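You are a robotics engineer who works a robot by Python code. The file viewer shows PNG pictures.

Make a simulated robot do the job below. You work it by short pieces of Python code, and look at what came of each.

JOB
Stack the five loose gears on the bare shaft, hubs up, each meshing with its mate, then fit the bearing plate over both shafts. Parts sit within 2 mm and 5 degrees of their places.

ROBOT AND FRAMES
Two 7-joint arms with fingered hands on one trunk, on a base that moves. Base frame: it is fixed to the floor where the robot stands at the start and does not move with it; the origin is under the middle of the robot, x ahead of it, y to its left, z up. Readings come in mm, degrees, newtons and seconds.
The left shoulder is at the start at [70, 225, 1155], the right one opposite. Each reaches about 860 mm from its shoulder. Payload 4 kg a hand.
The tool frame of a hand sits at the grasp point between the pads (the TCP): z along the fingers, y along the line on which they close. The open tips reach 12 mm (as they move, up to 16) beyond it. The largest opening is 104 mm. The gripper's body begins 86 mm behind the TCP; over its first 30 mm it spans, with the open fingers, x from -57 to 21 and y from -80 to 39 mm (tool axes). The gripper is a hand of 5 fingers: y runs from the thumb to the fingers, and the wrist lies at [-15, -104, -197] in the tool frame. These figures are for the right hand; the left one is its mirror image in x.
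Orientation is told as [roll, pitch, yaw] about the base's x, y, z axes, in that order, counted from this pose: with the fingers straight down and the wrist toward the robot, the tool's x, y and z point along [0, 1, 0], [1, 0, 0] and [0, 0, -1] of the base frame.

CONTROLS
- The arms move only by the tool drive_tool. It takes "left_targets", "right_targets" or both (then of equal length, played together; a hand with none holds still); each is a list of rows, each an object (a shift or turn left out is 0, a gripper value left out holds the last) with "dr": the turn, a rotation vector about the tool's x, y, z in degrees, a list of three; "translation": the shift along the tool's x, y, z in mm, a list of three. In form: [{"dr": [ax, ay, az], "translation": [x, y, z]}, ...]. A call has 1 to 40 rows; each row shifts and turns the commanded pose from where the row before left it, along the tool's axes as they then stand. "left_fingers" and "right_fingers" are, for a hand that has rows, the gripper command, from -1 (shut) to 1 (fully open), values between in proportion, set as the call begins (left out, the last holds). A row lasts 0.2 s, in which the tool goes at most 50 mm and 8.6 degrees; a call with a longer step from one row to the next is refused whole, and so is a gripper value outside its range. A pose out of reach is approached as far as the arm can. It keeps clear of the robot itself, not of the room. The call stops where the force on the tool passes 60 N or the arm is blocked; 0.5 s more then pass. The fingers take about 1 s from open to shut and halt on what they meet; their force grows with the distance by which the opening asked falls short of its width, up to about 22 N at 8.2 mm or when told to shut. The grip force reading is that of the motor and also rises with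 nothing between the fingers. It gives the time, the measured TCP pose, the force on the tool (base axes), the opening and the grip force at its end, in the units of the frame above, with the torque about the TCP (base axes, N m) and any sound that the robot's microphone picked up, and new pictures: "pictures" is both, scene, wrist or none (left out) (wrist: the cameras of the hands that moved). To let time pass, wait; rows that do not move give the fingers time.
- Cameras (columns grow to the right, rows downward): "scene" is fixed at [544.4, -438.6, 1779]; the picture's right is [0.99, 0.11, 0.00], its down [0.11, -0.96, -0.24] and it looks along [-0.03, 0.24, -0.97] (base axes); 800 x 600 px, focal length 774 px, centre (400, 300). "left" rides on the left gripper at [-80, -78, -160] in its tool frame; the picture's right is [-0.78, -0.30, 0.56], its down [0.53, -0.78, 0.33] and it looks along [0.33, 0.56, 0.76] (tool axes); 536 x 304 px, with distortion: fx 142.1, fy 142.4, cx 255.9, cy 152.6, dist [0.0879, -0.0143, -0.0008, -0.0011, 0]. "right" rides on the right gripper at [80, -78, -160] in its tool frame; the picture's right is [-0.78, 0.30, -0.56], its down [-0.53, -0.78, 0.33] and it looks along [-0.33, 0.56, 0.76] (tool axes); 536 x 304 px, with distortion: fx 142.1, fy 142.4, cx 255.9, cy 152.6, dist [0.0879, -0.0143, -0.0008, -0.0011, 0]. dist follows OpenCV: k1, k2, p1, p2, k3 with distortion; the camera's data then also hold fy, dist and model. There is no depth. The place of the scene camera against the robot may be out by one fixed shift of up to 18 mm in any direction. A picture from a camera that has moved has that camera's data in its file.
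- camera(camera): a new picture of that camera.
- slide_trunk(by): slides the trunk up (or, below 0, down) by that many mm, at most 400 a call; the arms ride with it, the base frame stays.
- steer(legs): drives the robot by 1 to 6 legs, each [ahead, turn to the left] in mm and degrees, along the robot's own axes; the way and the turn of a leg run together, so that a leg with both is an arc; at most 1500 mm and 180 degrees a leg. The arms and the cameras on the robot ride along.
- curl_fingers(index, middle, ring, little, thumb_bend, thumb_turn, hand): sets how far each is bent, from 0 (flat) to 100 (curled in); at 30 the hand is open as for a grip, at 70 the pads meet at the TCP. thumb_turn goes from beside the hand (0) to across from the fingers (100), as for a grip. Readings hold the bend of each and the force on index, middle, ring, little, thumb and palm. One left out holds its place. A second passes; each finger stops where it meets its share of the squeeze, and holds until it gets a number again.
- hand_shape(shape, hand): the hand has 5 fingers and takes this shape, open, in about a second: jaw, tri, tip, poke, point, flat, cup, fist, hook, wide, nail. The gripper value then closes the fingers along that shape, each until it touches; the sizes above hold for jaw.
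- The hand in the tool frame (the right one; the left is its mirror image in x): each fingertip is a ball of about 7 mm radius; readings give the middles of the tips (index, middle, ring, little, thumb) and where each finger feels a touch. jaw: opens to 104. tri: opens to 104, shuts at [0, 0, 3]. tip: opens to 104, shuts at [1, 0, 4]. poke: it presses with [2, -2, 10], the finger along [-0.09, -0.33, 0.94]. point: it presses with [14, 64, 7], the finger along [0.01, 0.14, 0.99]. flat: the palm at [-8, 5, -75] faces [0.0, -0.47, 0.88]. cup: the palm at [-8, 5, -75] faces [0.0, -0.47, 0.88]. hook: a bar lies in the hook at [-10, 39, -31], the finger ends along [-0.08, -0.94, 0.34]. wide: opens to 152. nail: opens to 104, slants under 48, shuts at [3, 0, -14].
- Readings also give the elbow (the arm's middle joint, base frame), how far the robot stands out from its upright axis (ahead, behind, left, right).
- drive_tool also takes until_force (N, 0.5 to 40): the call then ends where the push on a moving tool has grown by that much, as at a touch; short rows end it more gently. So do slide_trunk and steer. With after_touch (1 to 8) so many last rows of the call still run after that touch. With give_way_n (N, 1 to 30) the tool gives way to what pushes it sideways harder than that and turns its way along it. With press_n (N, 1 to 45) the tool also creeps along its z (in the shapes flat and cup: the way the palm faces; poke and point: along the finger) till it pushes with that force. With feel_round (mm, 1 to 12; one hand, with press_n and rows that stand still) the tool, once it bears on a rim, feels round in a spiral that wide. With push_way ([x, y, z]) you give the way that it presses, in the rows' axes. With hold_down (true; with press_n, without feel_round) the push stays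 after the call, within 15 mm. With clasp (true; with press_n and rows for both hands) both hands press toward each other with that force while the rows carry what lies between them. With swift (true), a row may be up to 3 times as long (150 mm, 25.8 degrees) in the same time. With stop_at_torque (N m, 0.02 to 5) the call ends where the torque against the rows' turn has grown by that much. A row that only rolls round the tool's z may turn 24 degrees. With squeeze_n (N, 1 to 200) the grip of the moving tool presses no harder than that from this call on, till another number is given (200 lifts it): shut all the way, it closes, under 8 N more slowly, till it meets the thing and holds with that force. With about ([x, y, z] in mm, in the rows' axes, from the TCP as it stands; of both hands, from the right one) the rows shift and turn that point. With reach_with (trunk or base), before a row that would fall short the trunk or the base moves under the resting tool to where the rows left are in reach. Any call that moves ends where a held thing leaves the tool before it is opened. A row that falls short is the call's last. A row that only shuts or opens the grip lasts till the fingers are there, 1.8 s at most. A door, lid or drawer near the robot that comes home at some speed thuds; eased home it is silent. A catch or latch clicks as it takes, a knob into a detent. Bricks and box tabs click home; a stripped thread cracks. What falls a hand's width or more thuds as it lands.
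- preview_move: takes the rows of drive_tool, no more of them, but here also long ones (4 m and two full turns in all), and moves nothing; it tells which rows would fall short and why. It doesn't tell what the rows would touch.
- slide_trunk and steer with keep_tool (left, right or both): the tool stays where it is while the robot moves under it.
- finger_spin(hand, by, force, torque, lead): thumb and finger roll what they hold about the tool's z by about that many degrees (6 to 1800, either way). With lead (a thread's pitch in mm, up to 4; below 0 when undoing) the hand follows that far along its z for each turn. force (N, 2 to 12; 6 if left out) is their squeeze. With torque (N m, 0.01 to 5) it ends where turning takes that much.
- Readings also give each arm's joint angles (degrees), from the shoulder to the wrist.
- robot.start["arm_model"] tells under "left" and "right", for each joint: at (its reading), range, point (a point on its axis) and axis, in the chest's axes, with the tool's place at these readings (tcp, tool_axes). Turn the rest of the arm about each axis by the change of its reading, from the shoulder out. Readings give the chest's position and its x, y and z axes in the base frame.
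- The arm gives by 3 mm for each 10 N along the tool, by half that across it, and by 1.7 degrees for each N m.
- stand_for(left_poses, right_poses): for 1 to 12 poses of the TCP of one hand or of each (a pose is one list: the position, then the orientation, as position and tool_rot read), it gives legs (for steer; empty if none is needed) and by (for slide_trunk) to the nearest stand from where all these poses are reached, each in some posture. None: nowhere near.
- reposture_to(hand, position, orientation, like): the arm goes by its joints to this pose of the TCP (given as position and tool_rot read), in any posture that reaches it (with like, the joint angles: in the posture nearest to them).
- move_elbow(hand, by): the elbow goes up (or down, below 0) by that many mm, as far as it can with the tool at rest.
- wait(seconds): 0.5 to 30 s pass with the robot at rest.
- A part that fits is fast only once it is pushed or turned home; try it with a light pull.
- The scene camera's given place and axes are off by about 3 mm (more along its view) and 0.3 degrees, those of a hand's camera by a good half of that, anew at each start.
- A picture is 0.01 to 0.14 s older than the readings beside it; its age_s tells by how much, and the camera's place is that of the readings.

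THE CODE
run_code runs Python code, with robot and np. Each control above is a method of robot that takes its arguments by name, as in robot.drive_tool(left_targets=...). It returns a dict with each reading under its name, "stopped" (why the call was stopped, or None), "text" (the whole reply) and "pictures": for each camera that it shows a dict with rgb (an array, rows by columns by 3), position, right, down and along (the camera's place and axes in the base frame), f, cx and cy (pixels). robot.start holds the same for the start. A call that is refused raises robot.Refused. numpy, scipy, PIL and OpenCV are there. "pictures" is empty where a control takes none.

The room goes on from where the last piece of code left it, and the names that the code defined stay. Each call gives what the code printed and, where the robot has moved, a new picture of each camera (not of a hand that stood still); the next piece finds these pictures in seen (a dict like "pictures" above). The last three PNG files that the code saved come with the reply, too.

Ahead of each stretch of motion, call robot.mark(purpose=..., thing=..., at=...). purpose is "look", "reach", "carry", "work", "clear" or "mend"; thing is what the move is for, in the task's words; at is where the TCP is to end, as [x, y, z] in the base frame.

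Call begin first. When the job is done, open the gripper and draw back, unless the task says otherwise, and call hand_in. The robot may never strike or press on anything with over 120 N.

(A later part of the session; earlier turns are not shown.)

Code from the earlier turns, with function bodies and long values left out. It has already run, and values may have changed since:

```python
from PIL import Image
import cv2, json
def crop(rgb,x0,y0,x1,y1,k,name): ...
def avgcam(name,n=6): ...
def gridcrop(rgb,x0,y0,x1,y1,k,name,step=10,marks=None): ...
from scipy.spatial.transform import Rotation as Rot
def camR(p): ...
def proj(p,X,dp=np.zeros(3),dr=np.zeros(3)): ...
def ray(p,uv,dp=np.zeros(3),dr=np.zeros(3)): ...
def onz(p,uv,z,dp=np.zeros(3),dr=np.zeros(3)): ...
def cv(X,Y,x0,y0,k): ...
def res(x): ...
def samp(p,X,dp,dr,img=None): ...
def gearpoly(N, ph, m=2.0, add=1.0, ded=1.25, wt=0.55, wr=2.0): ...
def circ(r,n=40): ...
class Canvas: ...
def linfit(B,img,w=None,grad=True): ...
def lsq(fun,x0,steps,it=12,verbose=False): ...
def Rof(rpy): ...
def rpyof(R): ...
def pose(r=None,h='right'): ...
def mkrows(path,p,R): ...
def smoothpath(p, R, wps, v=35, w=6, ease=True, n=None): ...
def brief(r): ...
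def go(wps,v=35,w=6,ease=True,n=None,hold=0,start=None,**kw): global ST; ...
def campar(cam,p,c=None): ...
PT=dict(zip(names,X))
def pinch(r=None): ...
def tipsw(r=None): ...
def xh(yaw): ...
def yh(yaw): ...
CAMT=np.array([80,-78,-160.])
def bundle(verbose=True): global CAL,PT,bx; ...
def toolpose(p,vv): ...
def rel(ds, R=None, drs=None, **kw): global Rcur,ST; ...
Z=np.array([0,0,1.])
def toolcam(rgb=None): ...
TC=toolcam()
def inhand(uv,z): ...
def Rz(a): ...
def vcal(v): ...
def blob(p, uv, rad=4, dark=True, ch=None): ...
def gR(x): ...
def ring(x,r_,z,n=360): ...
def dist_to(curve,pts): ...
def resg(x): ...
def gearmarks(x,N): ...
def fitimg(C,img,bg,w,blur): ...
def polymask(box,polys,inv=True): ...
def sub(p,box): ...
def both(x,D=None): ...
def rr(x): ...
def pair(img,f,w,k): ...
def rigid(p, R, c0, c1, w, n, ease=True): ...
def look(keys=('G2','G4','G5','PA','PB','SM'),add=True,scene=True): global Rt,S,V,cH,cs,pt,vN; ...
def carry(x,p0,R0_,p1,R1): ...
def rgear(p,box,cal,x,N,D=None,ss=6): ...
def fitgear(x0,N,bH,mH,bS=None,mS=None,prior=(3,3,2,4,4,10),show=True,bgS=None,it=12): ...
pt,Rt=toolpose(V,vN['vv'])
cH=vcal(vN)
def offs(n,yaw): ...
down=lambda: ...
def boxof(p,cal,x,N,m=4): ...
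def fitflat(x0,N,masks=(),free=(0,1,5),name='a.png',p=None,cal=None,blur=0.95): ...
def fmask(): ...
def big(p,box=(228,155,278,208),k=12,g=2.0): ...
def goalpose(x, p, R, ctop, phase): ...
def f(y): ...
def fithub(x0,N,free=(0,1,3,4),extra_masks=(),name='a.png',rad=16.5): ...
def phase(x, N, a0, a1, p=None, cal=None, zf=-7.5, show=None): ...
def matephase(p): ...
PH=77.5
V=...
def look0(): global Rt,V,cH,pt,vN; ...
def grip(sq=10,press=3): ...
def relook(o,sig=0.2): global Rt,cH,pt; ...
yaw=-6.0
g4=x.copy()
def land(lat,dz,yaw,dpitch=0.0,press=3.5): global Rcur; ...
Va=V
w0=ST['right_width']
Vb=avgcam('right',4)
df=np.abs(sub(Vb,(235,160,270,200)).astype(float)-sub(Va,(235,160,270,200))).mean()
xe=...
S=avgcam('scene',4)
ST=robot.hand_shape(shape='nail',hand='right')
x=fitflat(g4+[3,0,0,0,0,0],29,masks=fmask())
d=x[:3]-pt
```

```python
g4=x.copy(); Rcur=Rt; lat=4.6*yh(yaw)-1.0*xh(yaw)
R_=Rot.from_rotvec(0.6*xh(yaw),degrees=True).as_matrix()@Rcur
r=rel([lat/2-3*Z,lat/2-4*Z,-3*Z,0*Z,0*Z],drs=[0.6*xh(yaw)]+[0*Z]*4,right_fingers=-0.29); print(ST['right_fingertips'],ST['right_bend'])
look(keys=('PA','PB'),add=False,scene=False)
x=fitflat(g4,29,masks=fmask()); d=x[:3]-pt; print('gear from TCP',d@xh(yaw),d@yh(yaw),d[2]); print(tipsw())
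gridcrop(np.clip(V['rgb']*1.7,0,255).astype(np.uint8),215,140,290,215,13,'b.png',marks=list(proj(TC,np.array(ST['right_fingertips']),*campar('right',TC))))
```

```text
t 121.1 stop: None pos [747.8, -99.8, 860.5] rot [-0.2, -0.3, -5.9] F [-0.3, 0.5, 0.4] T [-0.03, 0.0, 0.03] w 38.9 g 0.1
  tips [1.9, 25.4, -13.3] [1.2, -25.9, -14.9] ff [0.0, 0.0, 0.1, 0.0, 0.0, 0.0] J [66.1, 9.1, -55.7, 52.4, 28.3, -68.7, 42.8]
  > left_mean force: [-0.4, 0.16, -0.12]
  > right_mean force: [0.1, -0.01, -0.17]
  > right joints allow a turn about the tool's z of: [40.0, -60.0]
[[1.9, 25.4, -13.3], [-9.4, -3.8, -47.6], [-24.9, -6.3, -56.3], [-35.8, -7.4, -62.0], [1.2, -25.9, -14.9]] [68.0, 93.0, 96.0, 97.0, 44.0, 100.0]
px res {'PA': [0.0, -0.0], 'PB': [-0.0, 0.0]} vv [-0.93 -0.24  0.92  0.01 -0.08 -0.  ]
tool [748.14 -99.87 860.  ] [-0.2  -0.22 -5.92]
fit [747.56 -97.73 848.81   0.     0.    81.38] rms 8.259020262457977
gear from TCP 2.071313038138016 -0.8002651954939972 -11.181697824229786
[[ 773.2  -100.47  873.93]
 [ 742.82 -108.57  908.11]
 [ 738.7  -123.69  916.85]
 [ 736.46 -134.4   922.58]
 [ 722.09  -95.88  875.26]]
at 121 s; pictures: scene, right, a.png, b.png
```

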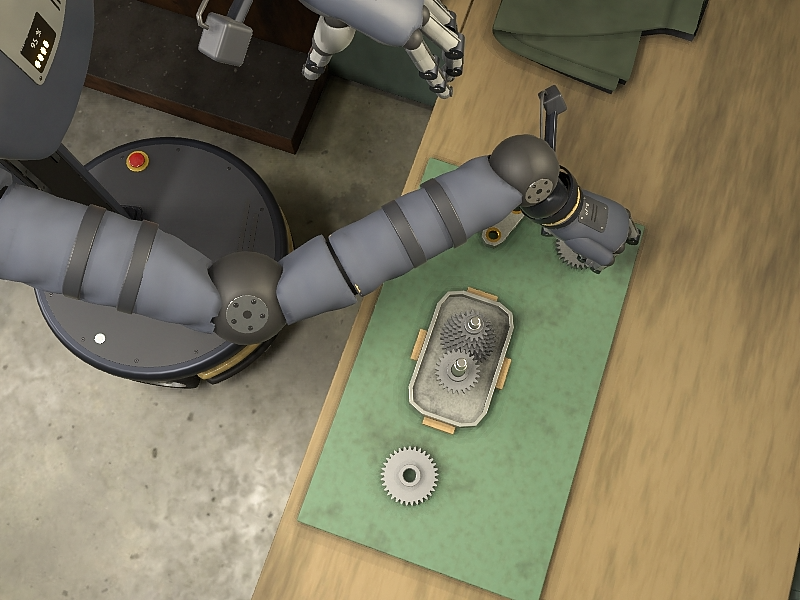

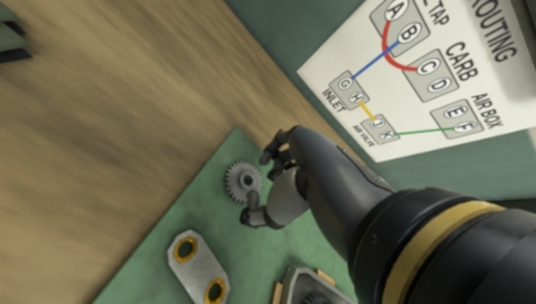

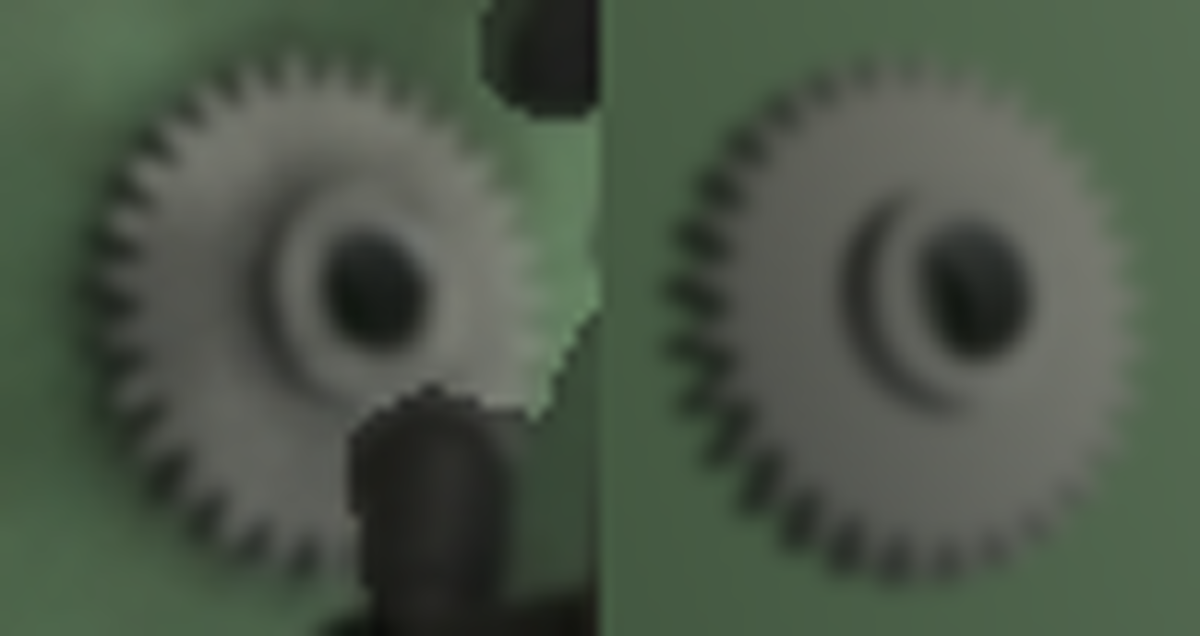

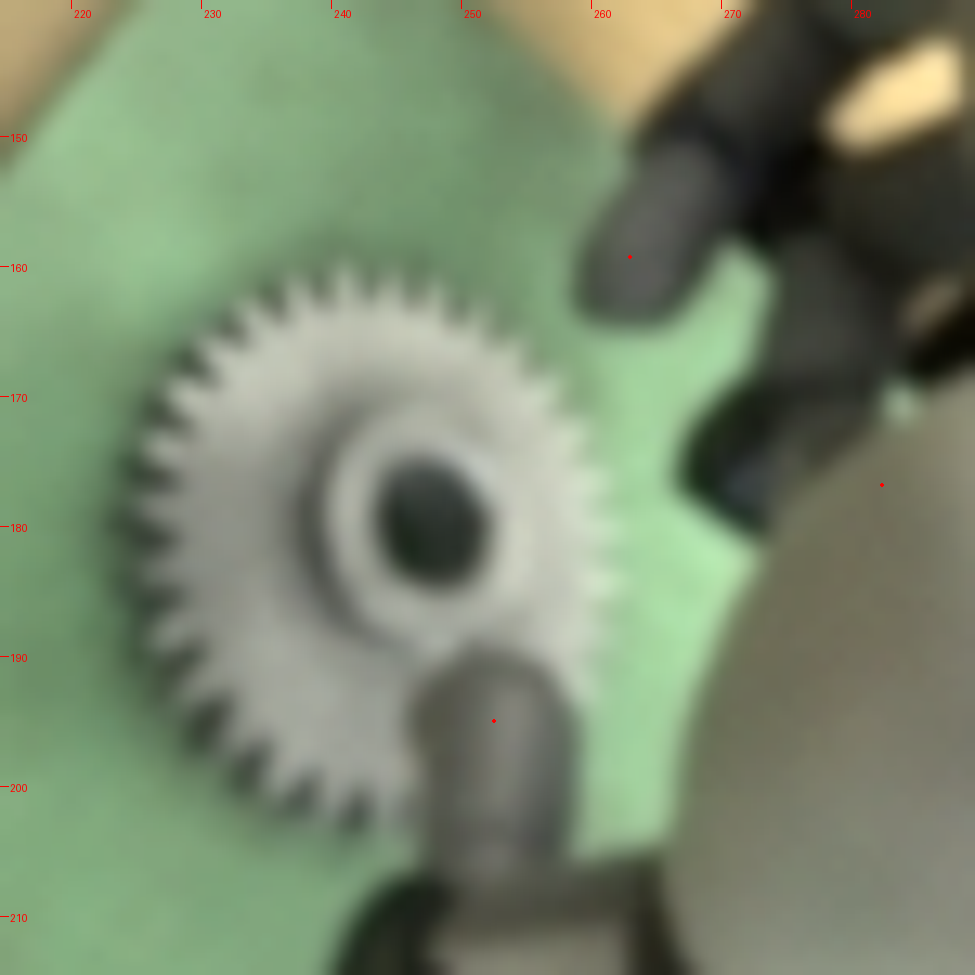

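```python
g4=x.copy(); Rn=Rof([3,-0.5,-6]); ptool=np.array([2.8,-1.2,-8])
tg=np.r_[g4[:2],844]-Rn@ptool; lat=(tg-pt)*[1,1,0]; w=Rot.from_matrix(Rn@Rt.T).as_rotvec(degrees=True); print(lat,w)
Rcur=Rt
r=rel([lat/2-4*Z,lat/2-5*Z,-5*Z,-4*Z,-2*Z]+[-1*Z]*9,drs=[w/2,w/2]+[0*Z]*12,until_force=3); Rcur=Rn
r=rel([0*Z]*2,press_n=3,push_way=down()); print(ST['right_fingertips'])
look0()
x=fitflat(g4,29,masks=fmask()); print('gear in tool',Rt.T@(x[:3]-pt))
gridcrop(np.clip(V['rgb']*1.7,0,255).astype(np.uint8),225,140,300,215,13,'b.png',marks=list(proj(TC,np.array(ST['right_fingertips']),*campar('right',TC))))
```

```text
[ 0.44 -0.35 -0.  ] [ 3.15 -0.61 -0.06]
t 124.4 stop: None pos [748.0, -99.8, 834.0] rot [3.4, -0.7, -5.9] F [-0.8, -0.3, 1.7] T [-0.01, -0.01, 0.01] w 37.4 g 0.1
  tips [1.9, 25.4, -13.3] [0.5, -27.3, -14.9] ff [1.2, 0.0, 0.1, 0.1, 0.8, 0.1] J [63.0, 9.7, -54.4, 51.6, 28.5, -63.5, 43.2]
  > right_touch: [[5.4, 20.9, -6.8], -, -, -, [-2.5, -28.7, -8.5]]
  > right joints allow a turn about the tool's z of: [40.0, -60.0]
t 125.1 stop: None pos [747.8, -98.1, 833.4] rot [3.2, -0.5, -5.9] F [-0.6, 0.1, 4.2] T [-0.01, 0.1, 0.02] w 37.3 g 0.1
  tips [-0.4, 26.8, -14.3] [2.3, -26.0, -15.4] ff [0.4, 0.0, 0.0, 0.0, 3.7, 0.0] J [63.1, 9.7, -54.4, 51.5, 28.6, -63.6, 43.1]
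  > left_mean force: [-0.25, 0.08, -0.18]
  > right_mean force: [-0.16, -0.29, 2.67]
  > right_touch: [[5.5, 21.6, -5.9], -, -, -, [-1.8, -25.9, -7.5]]
  > right joints allow a turn about the tool's z of: [40.0, -60.0]
[[-0.4, 26.8, -14.3], [-8.8, -3.8, -47.4], [-25.1, -6.7, -55.1], [-35.8, -7.4, -62.0], [2.3, -26.0, -15.4]]
tool [748.3  -99.49 833.5 ] [ 3.31 -0.47 -5.86]
fit [747.   -97.71 848.81   0.     0.    80.28] rms 5.7667382344624505
gear in tool [  2.52  -1.35 -15.21]
at 125 s; pictures: scene, right, a.png, b.png
```

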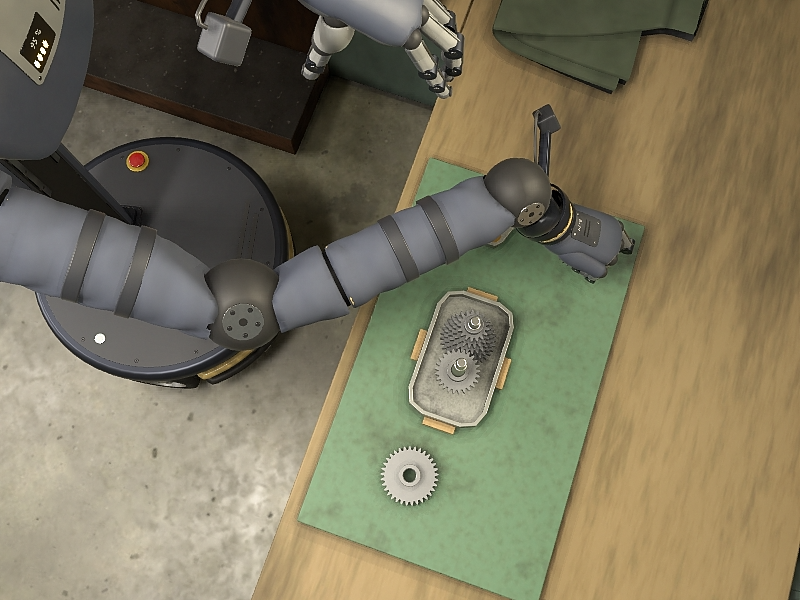

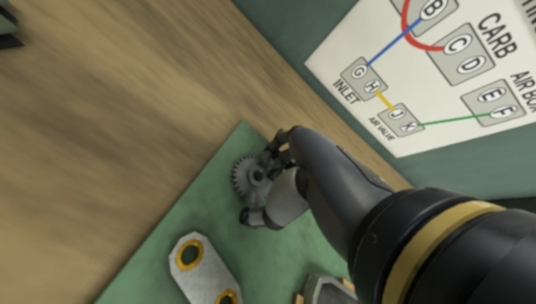

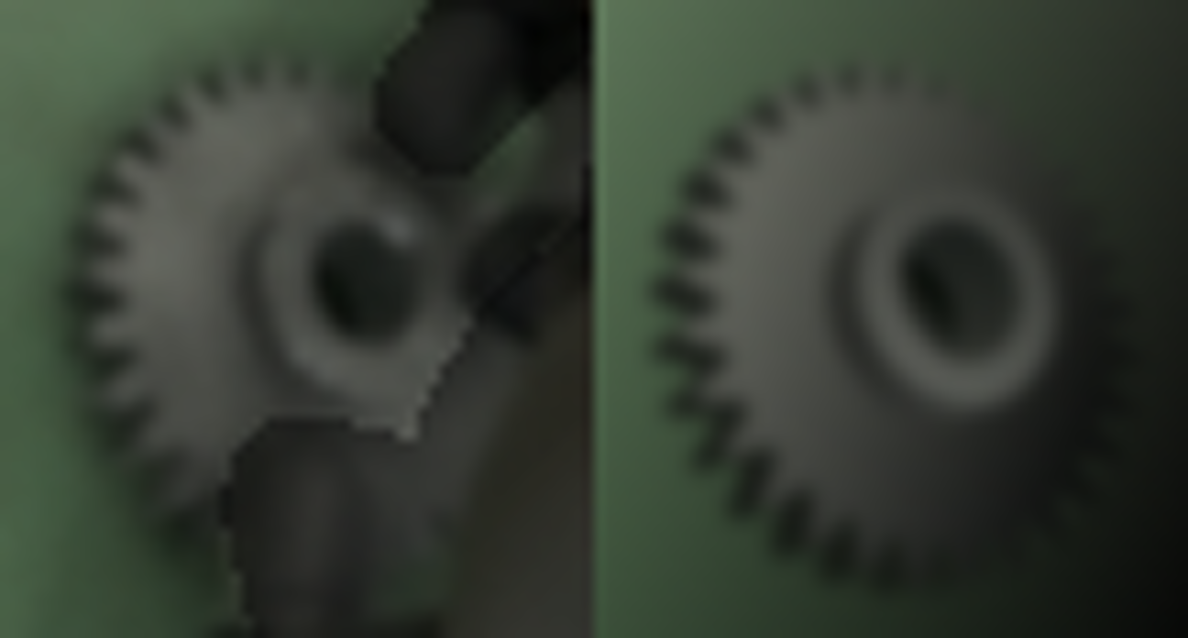

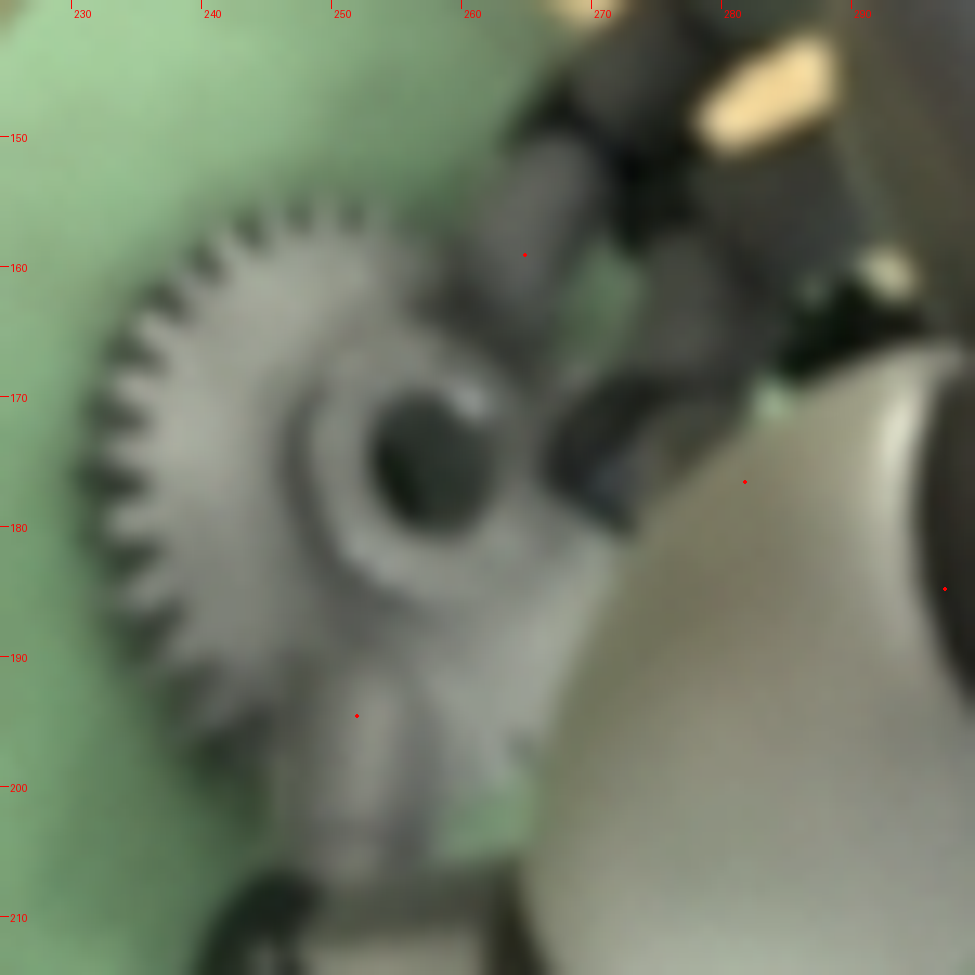

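```python
Rcur=Rt
grip(14,3)
look0(); Vm=V
def fmask():
    T=np.array(ST['right_fingertips']); out=[]
    if ST['right_shape']=='nail': L=[(T[0],T[0]+(3,20,-12),None),(T[4],T[4]+(0,-22,-10),None),(np.array([-9.3,7,-24.]),np.array([-9.3,30,-30.]),None),(np.array([-9.3,7,-24.]),T[1],None)]
    else: L=[(T[0],T[0]+(3,12,-22),None),(T[1],T[1]+(0,12,-22),None),(T[4],T[4]+(0,-16,-20),T[4]+(0,-20,-45))]
    for a0,a1,a2 in L:
        P=[]
        for a,rad in [(a0,8.3),(a1,10)]+([(a2,17)] if a2 is not None else []):
            uv=proj(TC,a,*campar('right',TC))[0]; P.append(uv+circ(rad*146/np.linalg.norm(a-CAMT),16))
        out.append(cv2.convexHull(np.vstack(P).astype(np.float32))[:,0])
    out.append([(260,200),(263,187),(269,177),(278,169),(290,165),(300,165),(300,230),(260,225)] if ST['right_shape']!='nail' else [(262,205),(265,190),(271,179),(280,169),(290,165),(300,165),(300,230),(240,230),(240,206)])
    return out
x=fitflat(g4,29,masks=fmask()); print('gear in tool',Rt.T@(x[:3]-pt))
gridcrop(np.clip(V['rgb']*1.7,0,255).astype(np.uint8),225,140,300,215,13,'b.png',marks=list(proj(TC,np.array(ST['right_fingertips']),*campar('right',TC))))
```

```text
t 126.8 stop: None pos [747.8, -98.4, 832.9] rot [3.4, -0.6, -6.2] F [0.3, -1.4, 3.4] T [0.01, 0.01, -0.03] w 22.4 g 14.1
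  tips [3.3, 18.4, -14.7] [3.1, -18.3, -16.4] ff [11.7, 0.1, 0.0, 0.0, 11.4, 0.0] J [63.0, 9.7, -54.3, 51.5, 28.5, -63.6, 43.1]
  > left_mean force: [0.1, 0.0, -0.09]
  > right_mean force: [-0.25, -0.44, 2.75]
  > right_touch: [[4.0, 13.5, -10.8], -, -, -, [1.7, -11.4, -10.9]]
  > right joints allow a turn about the tool's z of: [40.0, -60.0]
[[3.3, 18.4, -14.7], [-9.2, -4.0, -53.0], [-24.2, -6.7, -59.9], [-35.7, -6.7, -66.0], [3.1, -18.3, -16.4]]
tool [748.36 -99.73 833.  ] [ 3.41 -0.5  -6.08]
fit [747.02 -96.92 848.81   0.     0.    80.46] rms 6.183432736155782
gear in tool [  3.58  -1.49 -15.64]
at 127 s; pictures: scene, right, a.png, b.png
```

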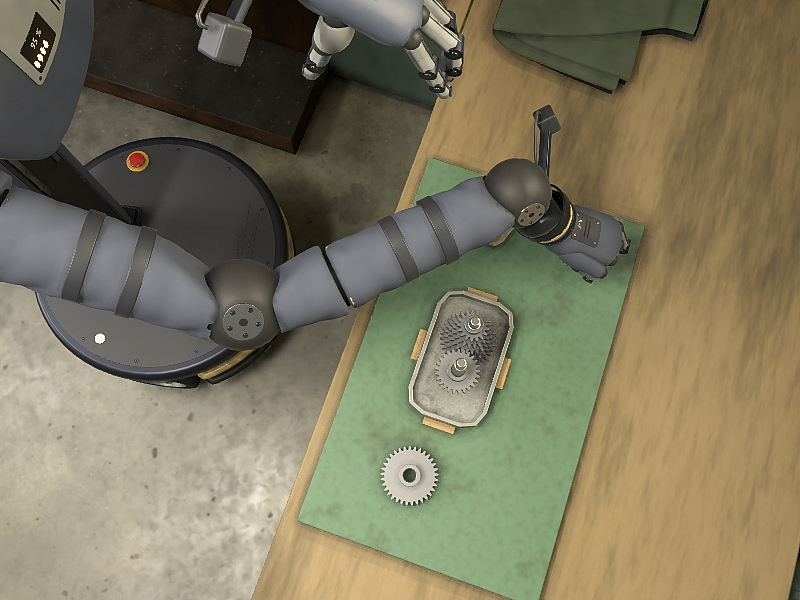

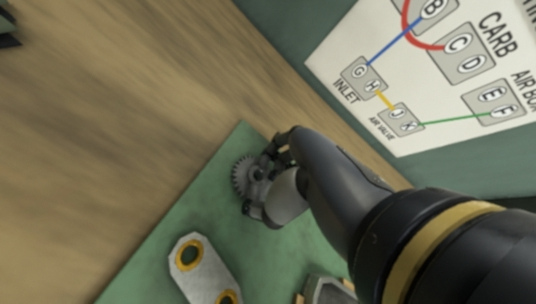

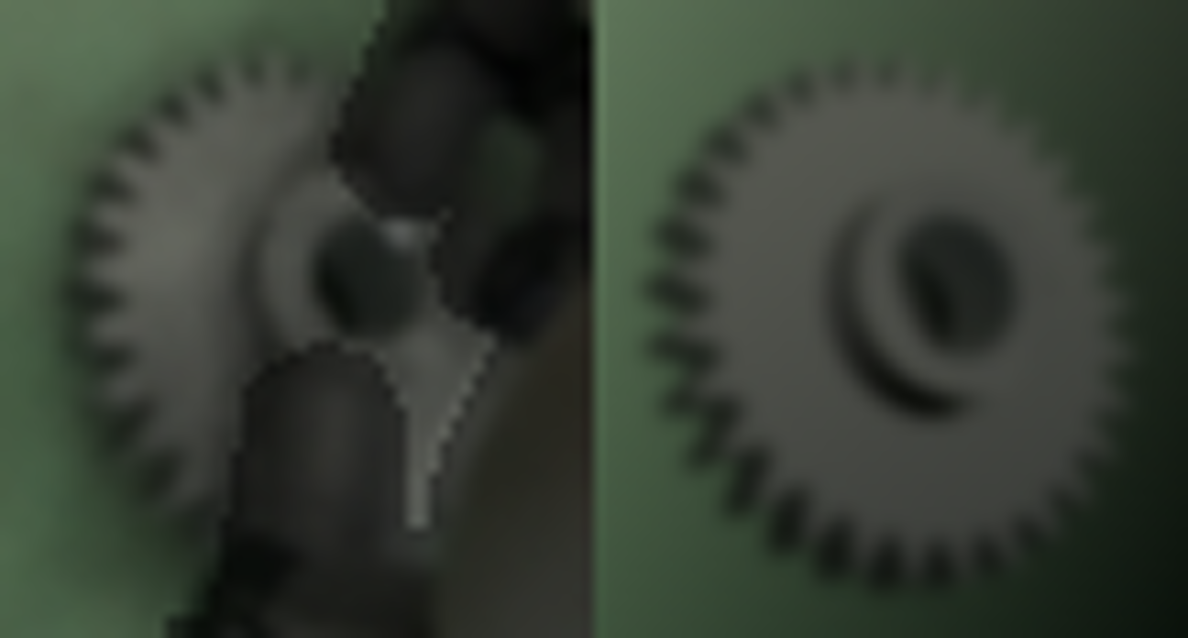

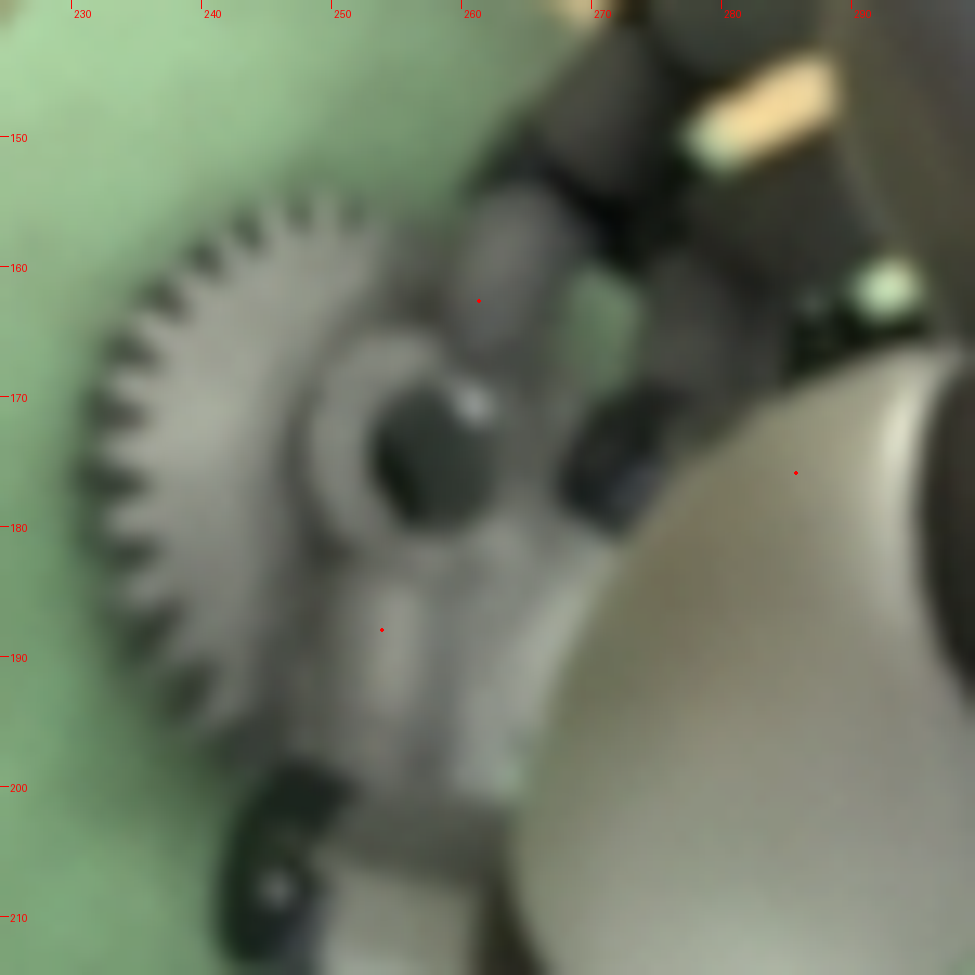

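```python
xm=x.copy(); ptp,Rtp=pt,Rt; Rcur=Rt
robot.mark(purpose="carry",thing="gear with 29 teeth",at=[604,-290,898])
r=rel([2*Z,4*Z,4*Z,0*Z]); print(ST['right_fingertips'])
Va=avgcam('right',4)
ST=robot.wait(seconds=1.5); brief(ST)
look0(); xe=carry(xm,ptp,Rtp,pt,Rt); bb=(225,150,275,205)
Image.fromarray(np.hstack([big(Vm,bb,9),big(Va,bb,9),big(V,bb,9)])).save('c.png')
print(np.abs(sub(V,(235,160,270,200)).astype(float)-sub(Va,(235,160,270,200))).mean())
x=fitflat(xe,29,masks=fmask(),free=(0,1,3,4,5)); print(xe)
```

```text
t 128.1 stop: None pos [747.4, -99.2, 841.2] rot [3.3, -0.5, -6.0] F [-1.2, -0.4, -1.9] T [0.01, 0.0, 0.04] w 21.2 g 13.9
  tips [3.3, 18.4, -14.7] [2.2, -18.2, -15.1] ff [10.4, 0.1, 0.0, 0.0, 10.6, 0.0] J [63.5, 9.9, -54.0, 52.4, 28.7, -64.7, 43.0]
  > right_touch: [[4.8, 13.4, -10.6], -, -, -, [0.5, -12.1, -11.7]]
  > right joints allow a turn about the tool's z of: [40.0, -60.0]
[[3.3, 18.4, -14.7], [-8.6, -2.0, -59.0], [-24.8, -3.8, -65.9], [-37.2, -4.5, -71.2], [2.2, -18.2, -15.1]]
t 129.6 stop: None pos [747.4, -99.4, 841.2] rot [3.3, -0.5, -6.0] F [-0.8, -0.5, -2.6] T [0.0, 0.02, 0.03] w 21.2 g 13.5
  tips [3.3, 18.4, -14.7] [2.2, -18.2, -15.1] ff [10.4, 0.1, 0.1, 0.0, 10.8, 0.0] J [63.5, 9.9, -54.0, 52.4, 28.7, -64.7, 43.0]
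  > left_mean force: [-0.12, -0.06, -0.15]
  > right_mean force: [-0.2, 0.06, -1.97]
  > right_touch: [[4.2, 14.2, -11.1], -, -, -, [0.9, -12.4, -11.7]]
tool [747.82 -99.15 840.49] [ 3.28 -0.5  -5.98]
0.8204761904761905
fit [744.8  -95.53 856.29   4.53  -0.7   82.25] rms 6.927280203693989
[746.48 -96.31 856.29  -0.13   0.01  80.56]
at 130 s; pictures: scene, right, c.png, a.png
```

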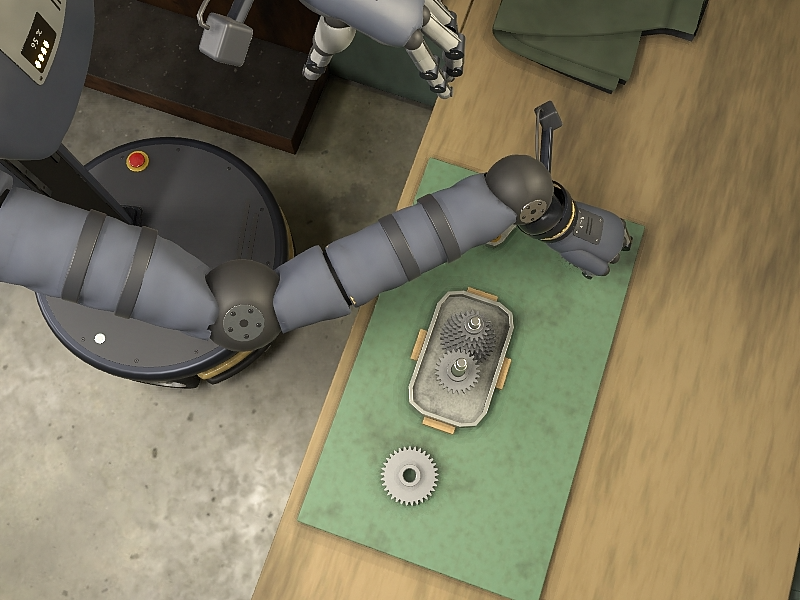

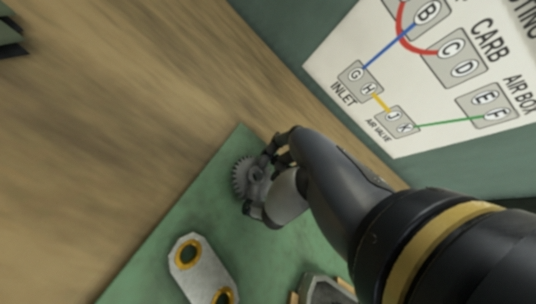

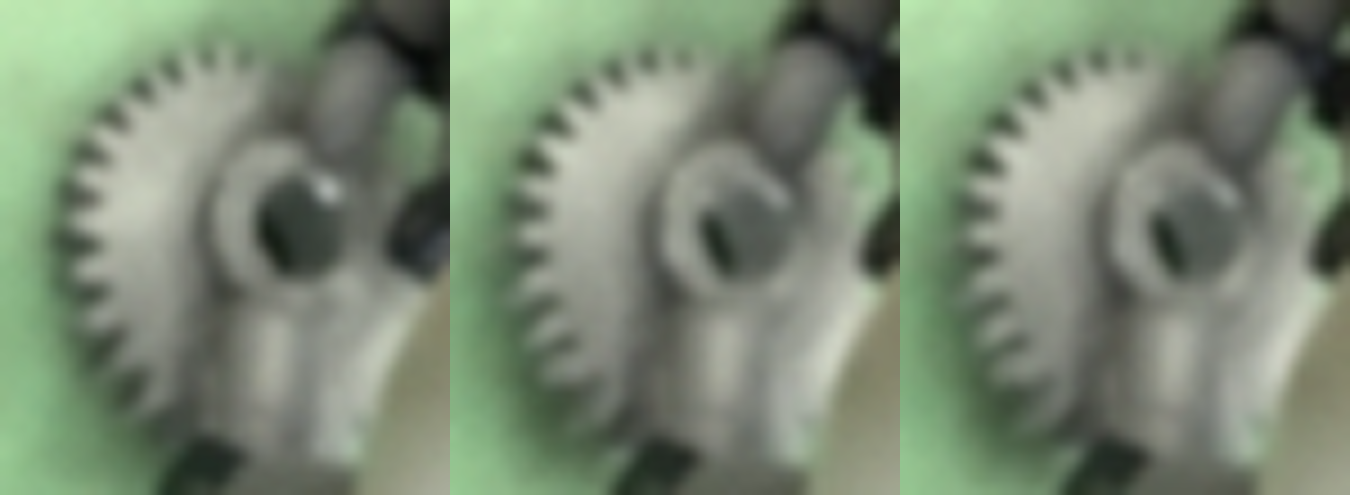

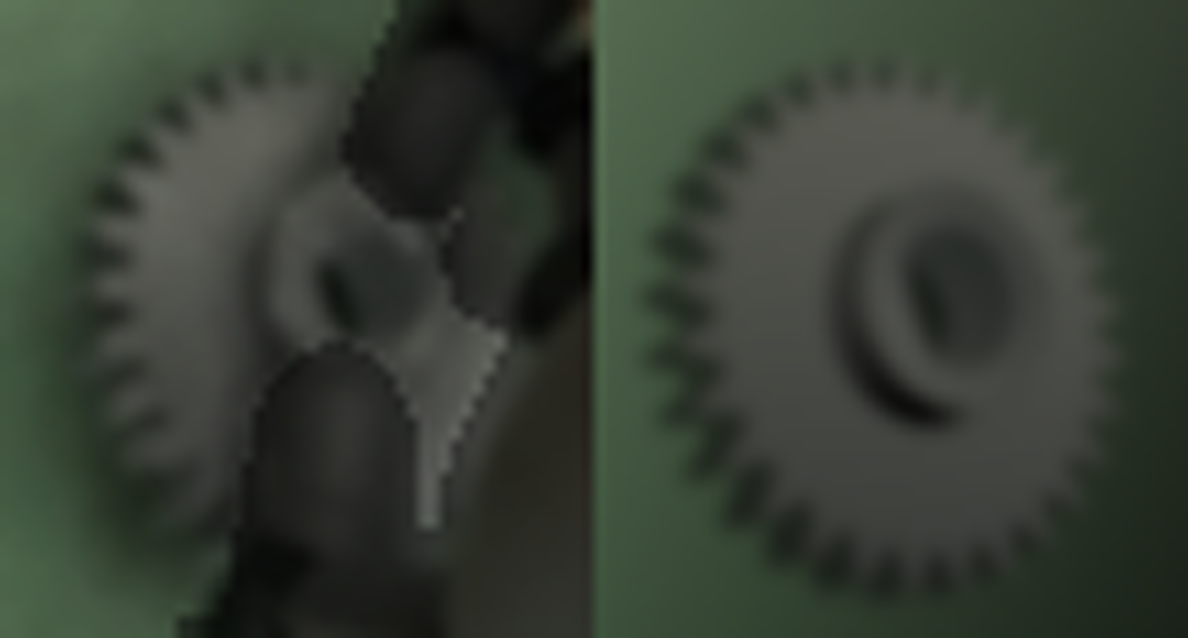

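```python
xprev=np.r_[(x[:3]+xe[:3])/2,3.0,-0.3,81.6]; ptp,Rtp=pt,Rt
tg,Rg=goalpose(xprev,pt,Rt,np.r_[PT['SB'][:2],969],PH); print(tg,rpyof(Rg))
r=go([(pt+[-5,-6,22],Rt),(np.array([700,-160,938]),Rt),(np.array([660,-215,962]),Rg),(tg+[12,16,8],Rg),(tg,Rg)],v=23,start=(pt,Rt),hold=1); print(ST['right_fingertips'])
Rcur=Rg
look(keys=('PA','PB','SM'),add=False,scene=False); xe=carry(xprev,ptp,Rtp,pt,Rt); print(xe)
x=fithub(xe,29,name='b.png',rad=22)
print('tips in gear frame',(pt+np.array(ST['right_fingertips'])[[0,1,4]]@Rt.T-x[:3])@gR(x))
print(x[:3]-17*gR(x)[:,2]-PT['SB'],phase(x,29,25,85),phase(x,29,60,140))
bare=np.vstack([np.c_[circ(7.8,16)+PT['SB'][:2],np.full(16,896.8)],np.c_[circ(6,16)+PT['SM'][:2],np.full(16,945.8)]])
gridcrop(np.clip(V['rgb']*1.5,0,255).astype(np.uint8),195,135,295,220,12,'a.png',marks=list(proj(V,np.vstack([gearmarks(x,29),bare]),*cH)))
```

```text
[ 604.44 -291.46  953.38] [  0.26  -0.52 -10.05]
t 133.5 stop: None pos [604.8, -292.5, 956.0] rot [0.2, -0.6, -10.0] F [0.5, -0.2, -1.3] T [0.01, -0.01, 0.0] w 20.6 g 14.1
  tips [1.5, 18.1, -14.2] [2.8, -17.6, -15.6] ff [10.6, 0.0, 0.0, 0.0, 10.7, 0.0] J [54.0, 47.5, -40.4, 102.7, 41.9, -88.3, 44.6]
  > right_touch: [[3.9, 14.5, -11.4], -, -, -, [1.7, -12.1, -11.3]]
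  > right joints allow a turn about the tool's z of: [150.0, -140.0]
[[1.5, 18.1, -14.2], [-8.6, -2.0, -59.0], [-24.8, -3.8, -65.9], [-37.2, -4.5, -71.2], [2.8, -17.6, -15.6]]
px res {'PA': [-0.1, 0.0], 'PB': [0.1, 0.0], 'SM': [-0.0, 0.1]} vv [-1.63  0.07  0.11  0.04 -0.01  0.02]
tool [ 604.62 -293.3   955.5 ] [ 0.21 -0.56 -9.94]
[ 602.8  -289.1   971.11   -0.06   -0.03   77.61]
hub fit [ 605.32 -287.73  971.11   -2.37    3.25   77.61] rms 7.446073214777431
tips in gear frame [[ -3.33 -18.44  -0.56]
 [-16.76   3.68  42.38]
 [ -3.57  17.31  -1.18]]
[ 1.71 -1.16  8.42] [(np.float64(75.66), np.float64(3.7)), (np.float64(75.84), np.float64(2.7)), (np.float64(75.93), np.float64(1.7)), (np.float64(76.35), np.float64(0.9))] [(np.float64(80.06), np.float64(4.7)), (np.float64(80.04), np.float64(4.7)), (np.float64(79.99), np.float64(4.3)), (np.float64(79.75), np.float64(4.0))]
at 134 s; pictures: scene, right, b.png, a.png
```

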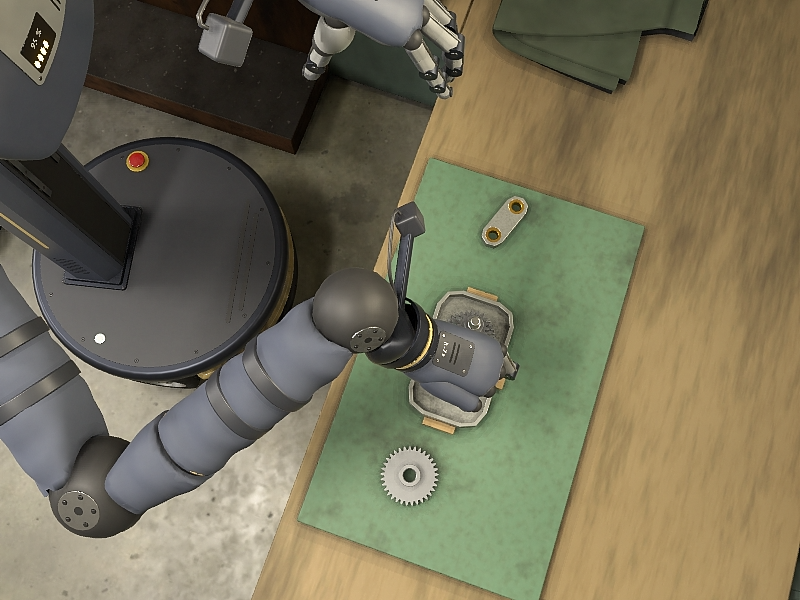

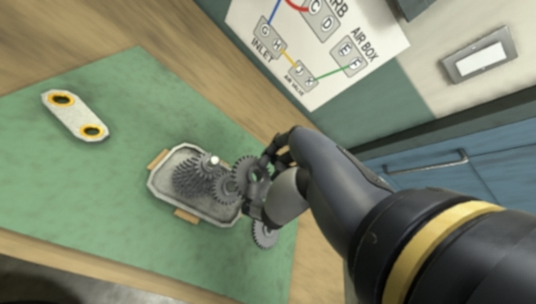

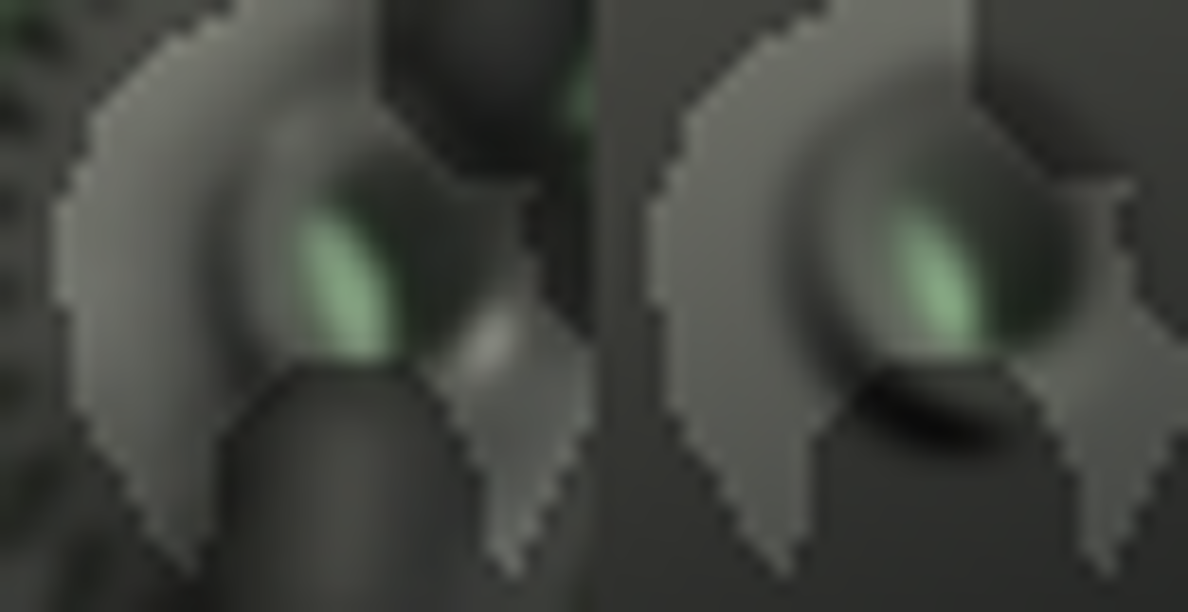

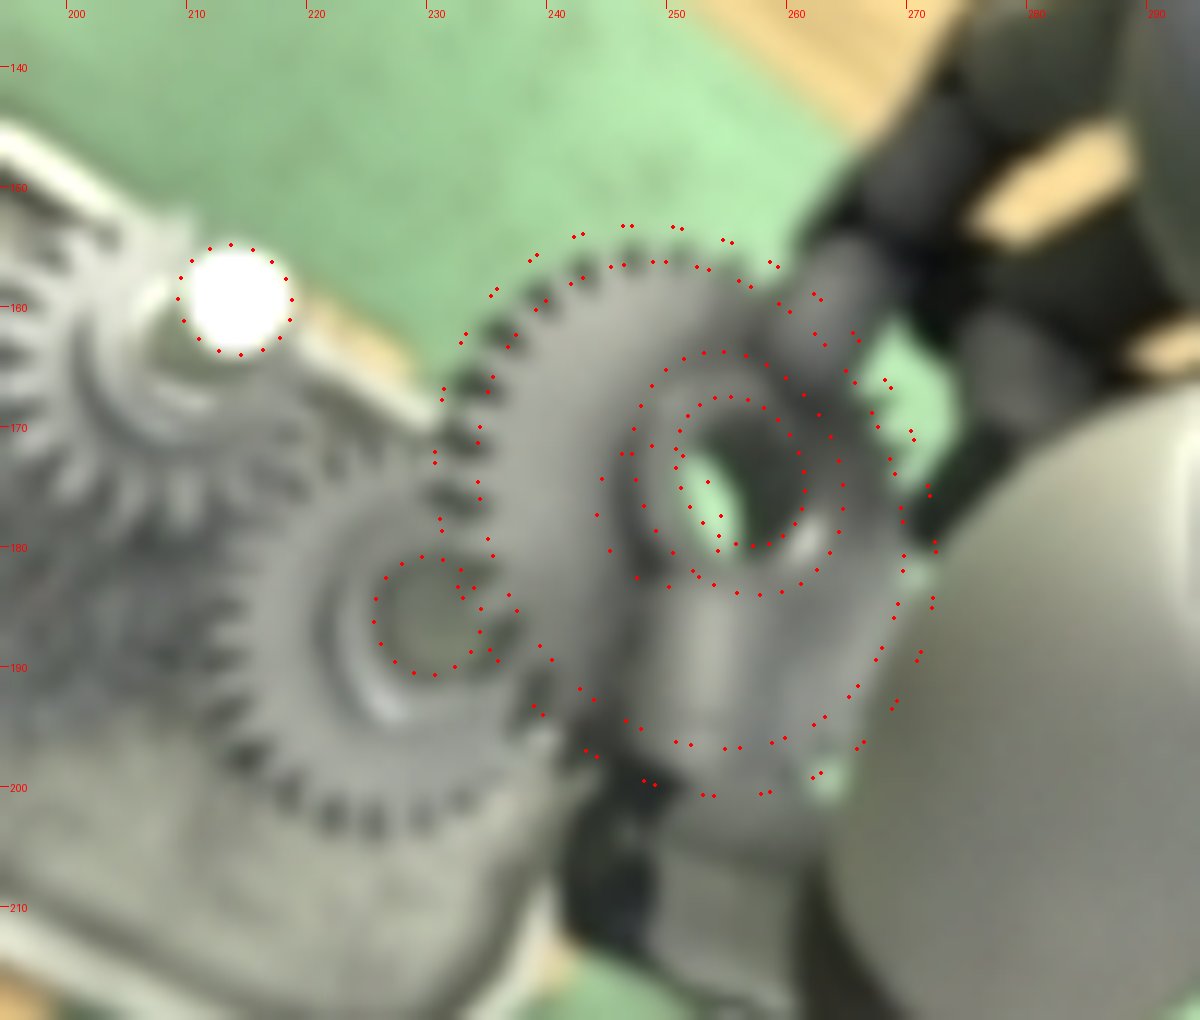

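```python
def fitsector(x0,N,free,a0=15,a1=150,p=None,cal=None,name='b.png',rout=0.0,prior=(2,2,1,4,4,6)):
    p=V if p is None else p; cal=cH if cal is None else cal
    box=boxof(p,cal,x0,N,2); img=sub(p,box); free=list(free)
    a=np.radians(np.arange(a0,a1,3.)); Rl=Rot.from_rotvec([x0[3],x0[4],0],degrees=True).as_matrix()
    P=np.vstack([np.c_[(N+rout)*np.cos(a),(N+rout)*np.sin(a),0*a-7.5],np.c_[circ(12,20),np.zeros(20)]])@Rl.T+x0[:3]
    hull=cv2.convexHull(proj(p,P,*cal).astype(np.float32))[:,0]
    w=polymask(box,[hull],False)*polymask(box,fmask())
    def f(y):
        x=x0.copy(); x[free]=y; return fitimg(rgear(p,box,cal,x,N),img,None,w,0.95)
    pr=np.array(prior)[free]
    y,e=lsq(lambda y:np.r_[f(y)[0]/4,(y-x0[free])/pr*5],x0[free],np.array([.25,.25,.5,1.2,1.2,17/N])[free]); x=x0.copy(); x[free]=y; print('sector fit',x,'rms',e)
    Image.fromarray(pair(img*1.0,f(y)[1].clip(0,255)*(0.5+0.5*w[...,None]),w,int(600/(box[2]-box[0])))).save(name); return x
xa=fitsector(xe,29,(0,1,3,4,5),a0=0,a1=140)
xb=fitsector(xe,29,(0,1,5),a0=0,a1=140,name='c.png')
for q in (xe,xa,xb): print(q[:3]-17*gR(q)[:,2]-PT['SB'],Rt.T@(q[:3]-pt),np.round([np.mean([a[0] for a in phase(q,29,*s_)]) for s_ in [(0,50),(40,100),(90,150)]],1))
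gridcrop(np.clip(V['rgb']*1.5,0,255).astype(np.uint8),220,145,280,210,16,'a.png',marks=list(proj(V,gearmarks(xa,29),*cH)))
```

```text
sector fit [ 603.63 -289.56  971.11    2.09   -1.34   79.12] rms 0.9513480925999207
sector fit [ 604.1  -289.8   971.11   -0.06   -0.03   78.75] rms 0.9585479410300749
[ 0.17 -1.85  8.38] [  3.88  -2.37 -15.63] [74.8 76.  76.9]
[ 1.39 -1.67  8.39] [  3.57  -1.46 -15.62] [76.8 79.3 78.6]
[ 1.47 -2.55  8.38] [  3.41  -0.97 -15.62] [76.6 78.8 78.5]
at 134 s; pictures: b.png, c.png, a.png
```

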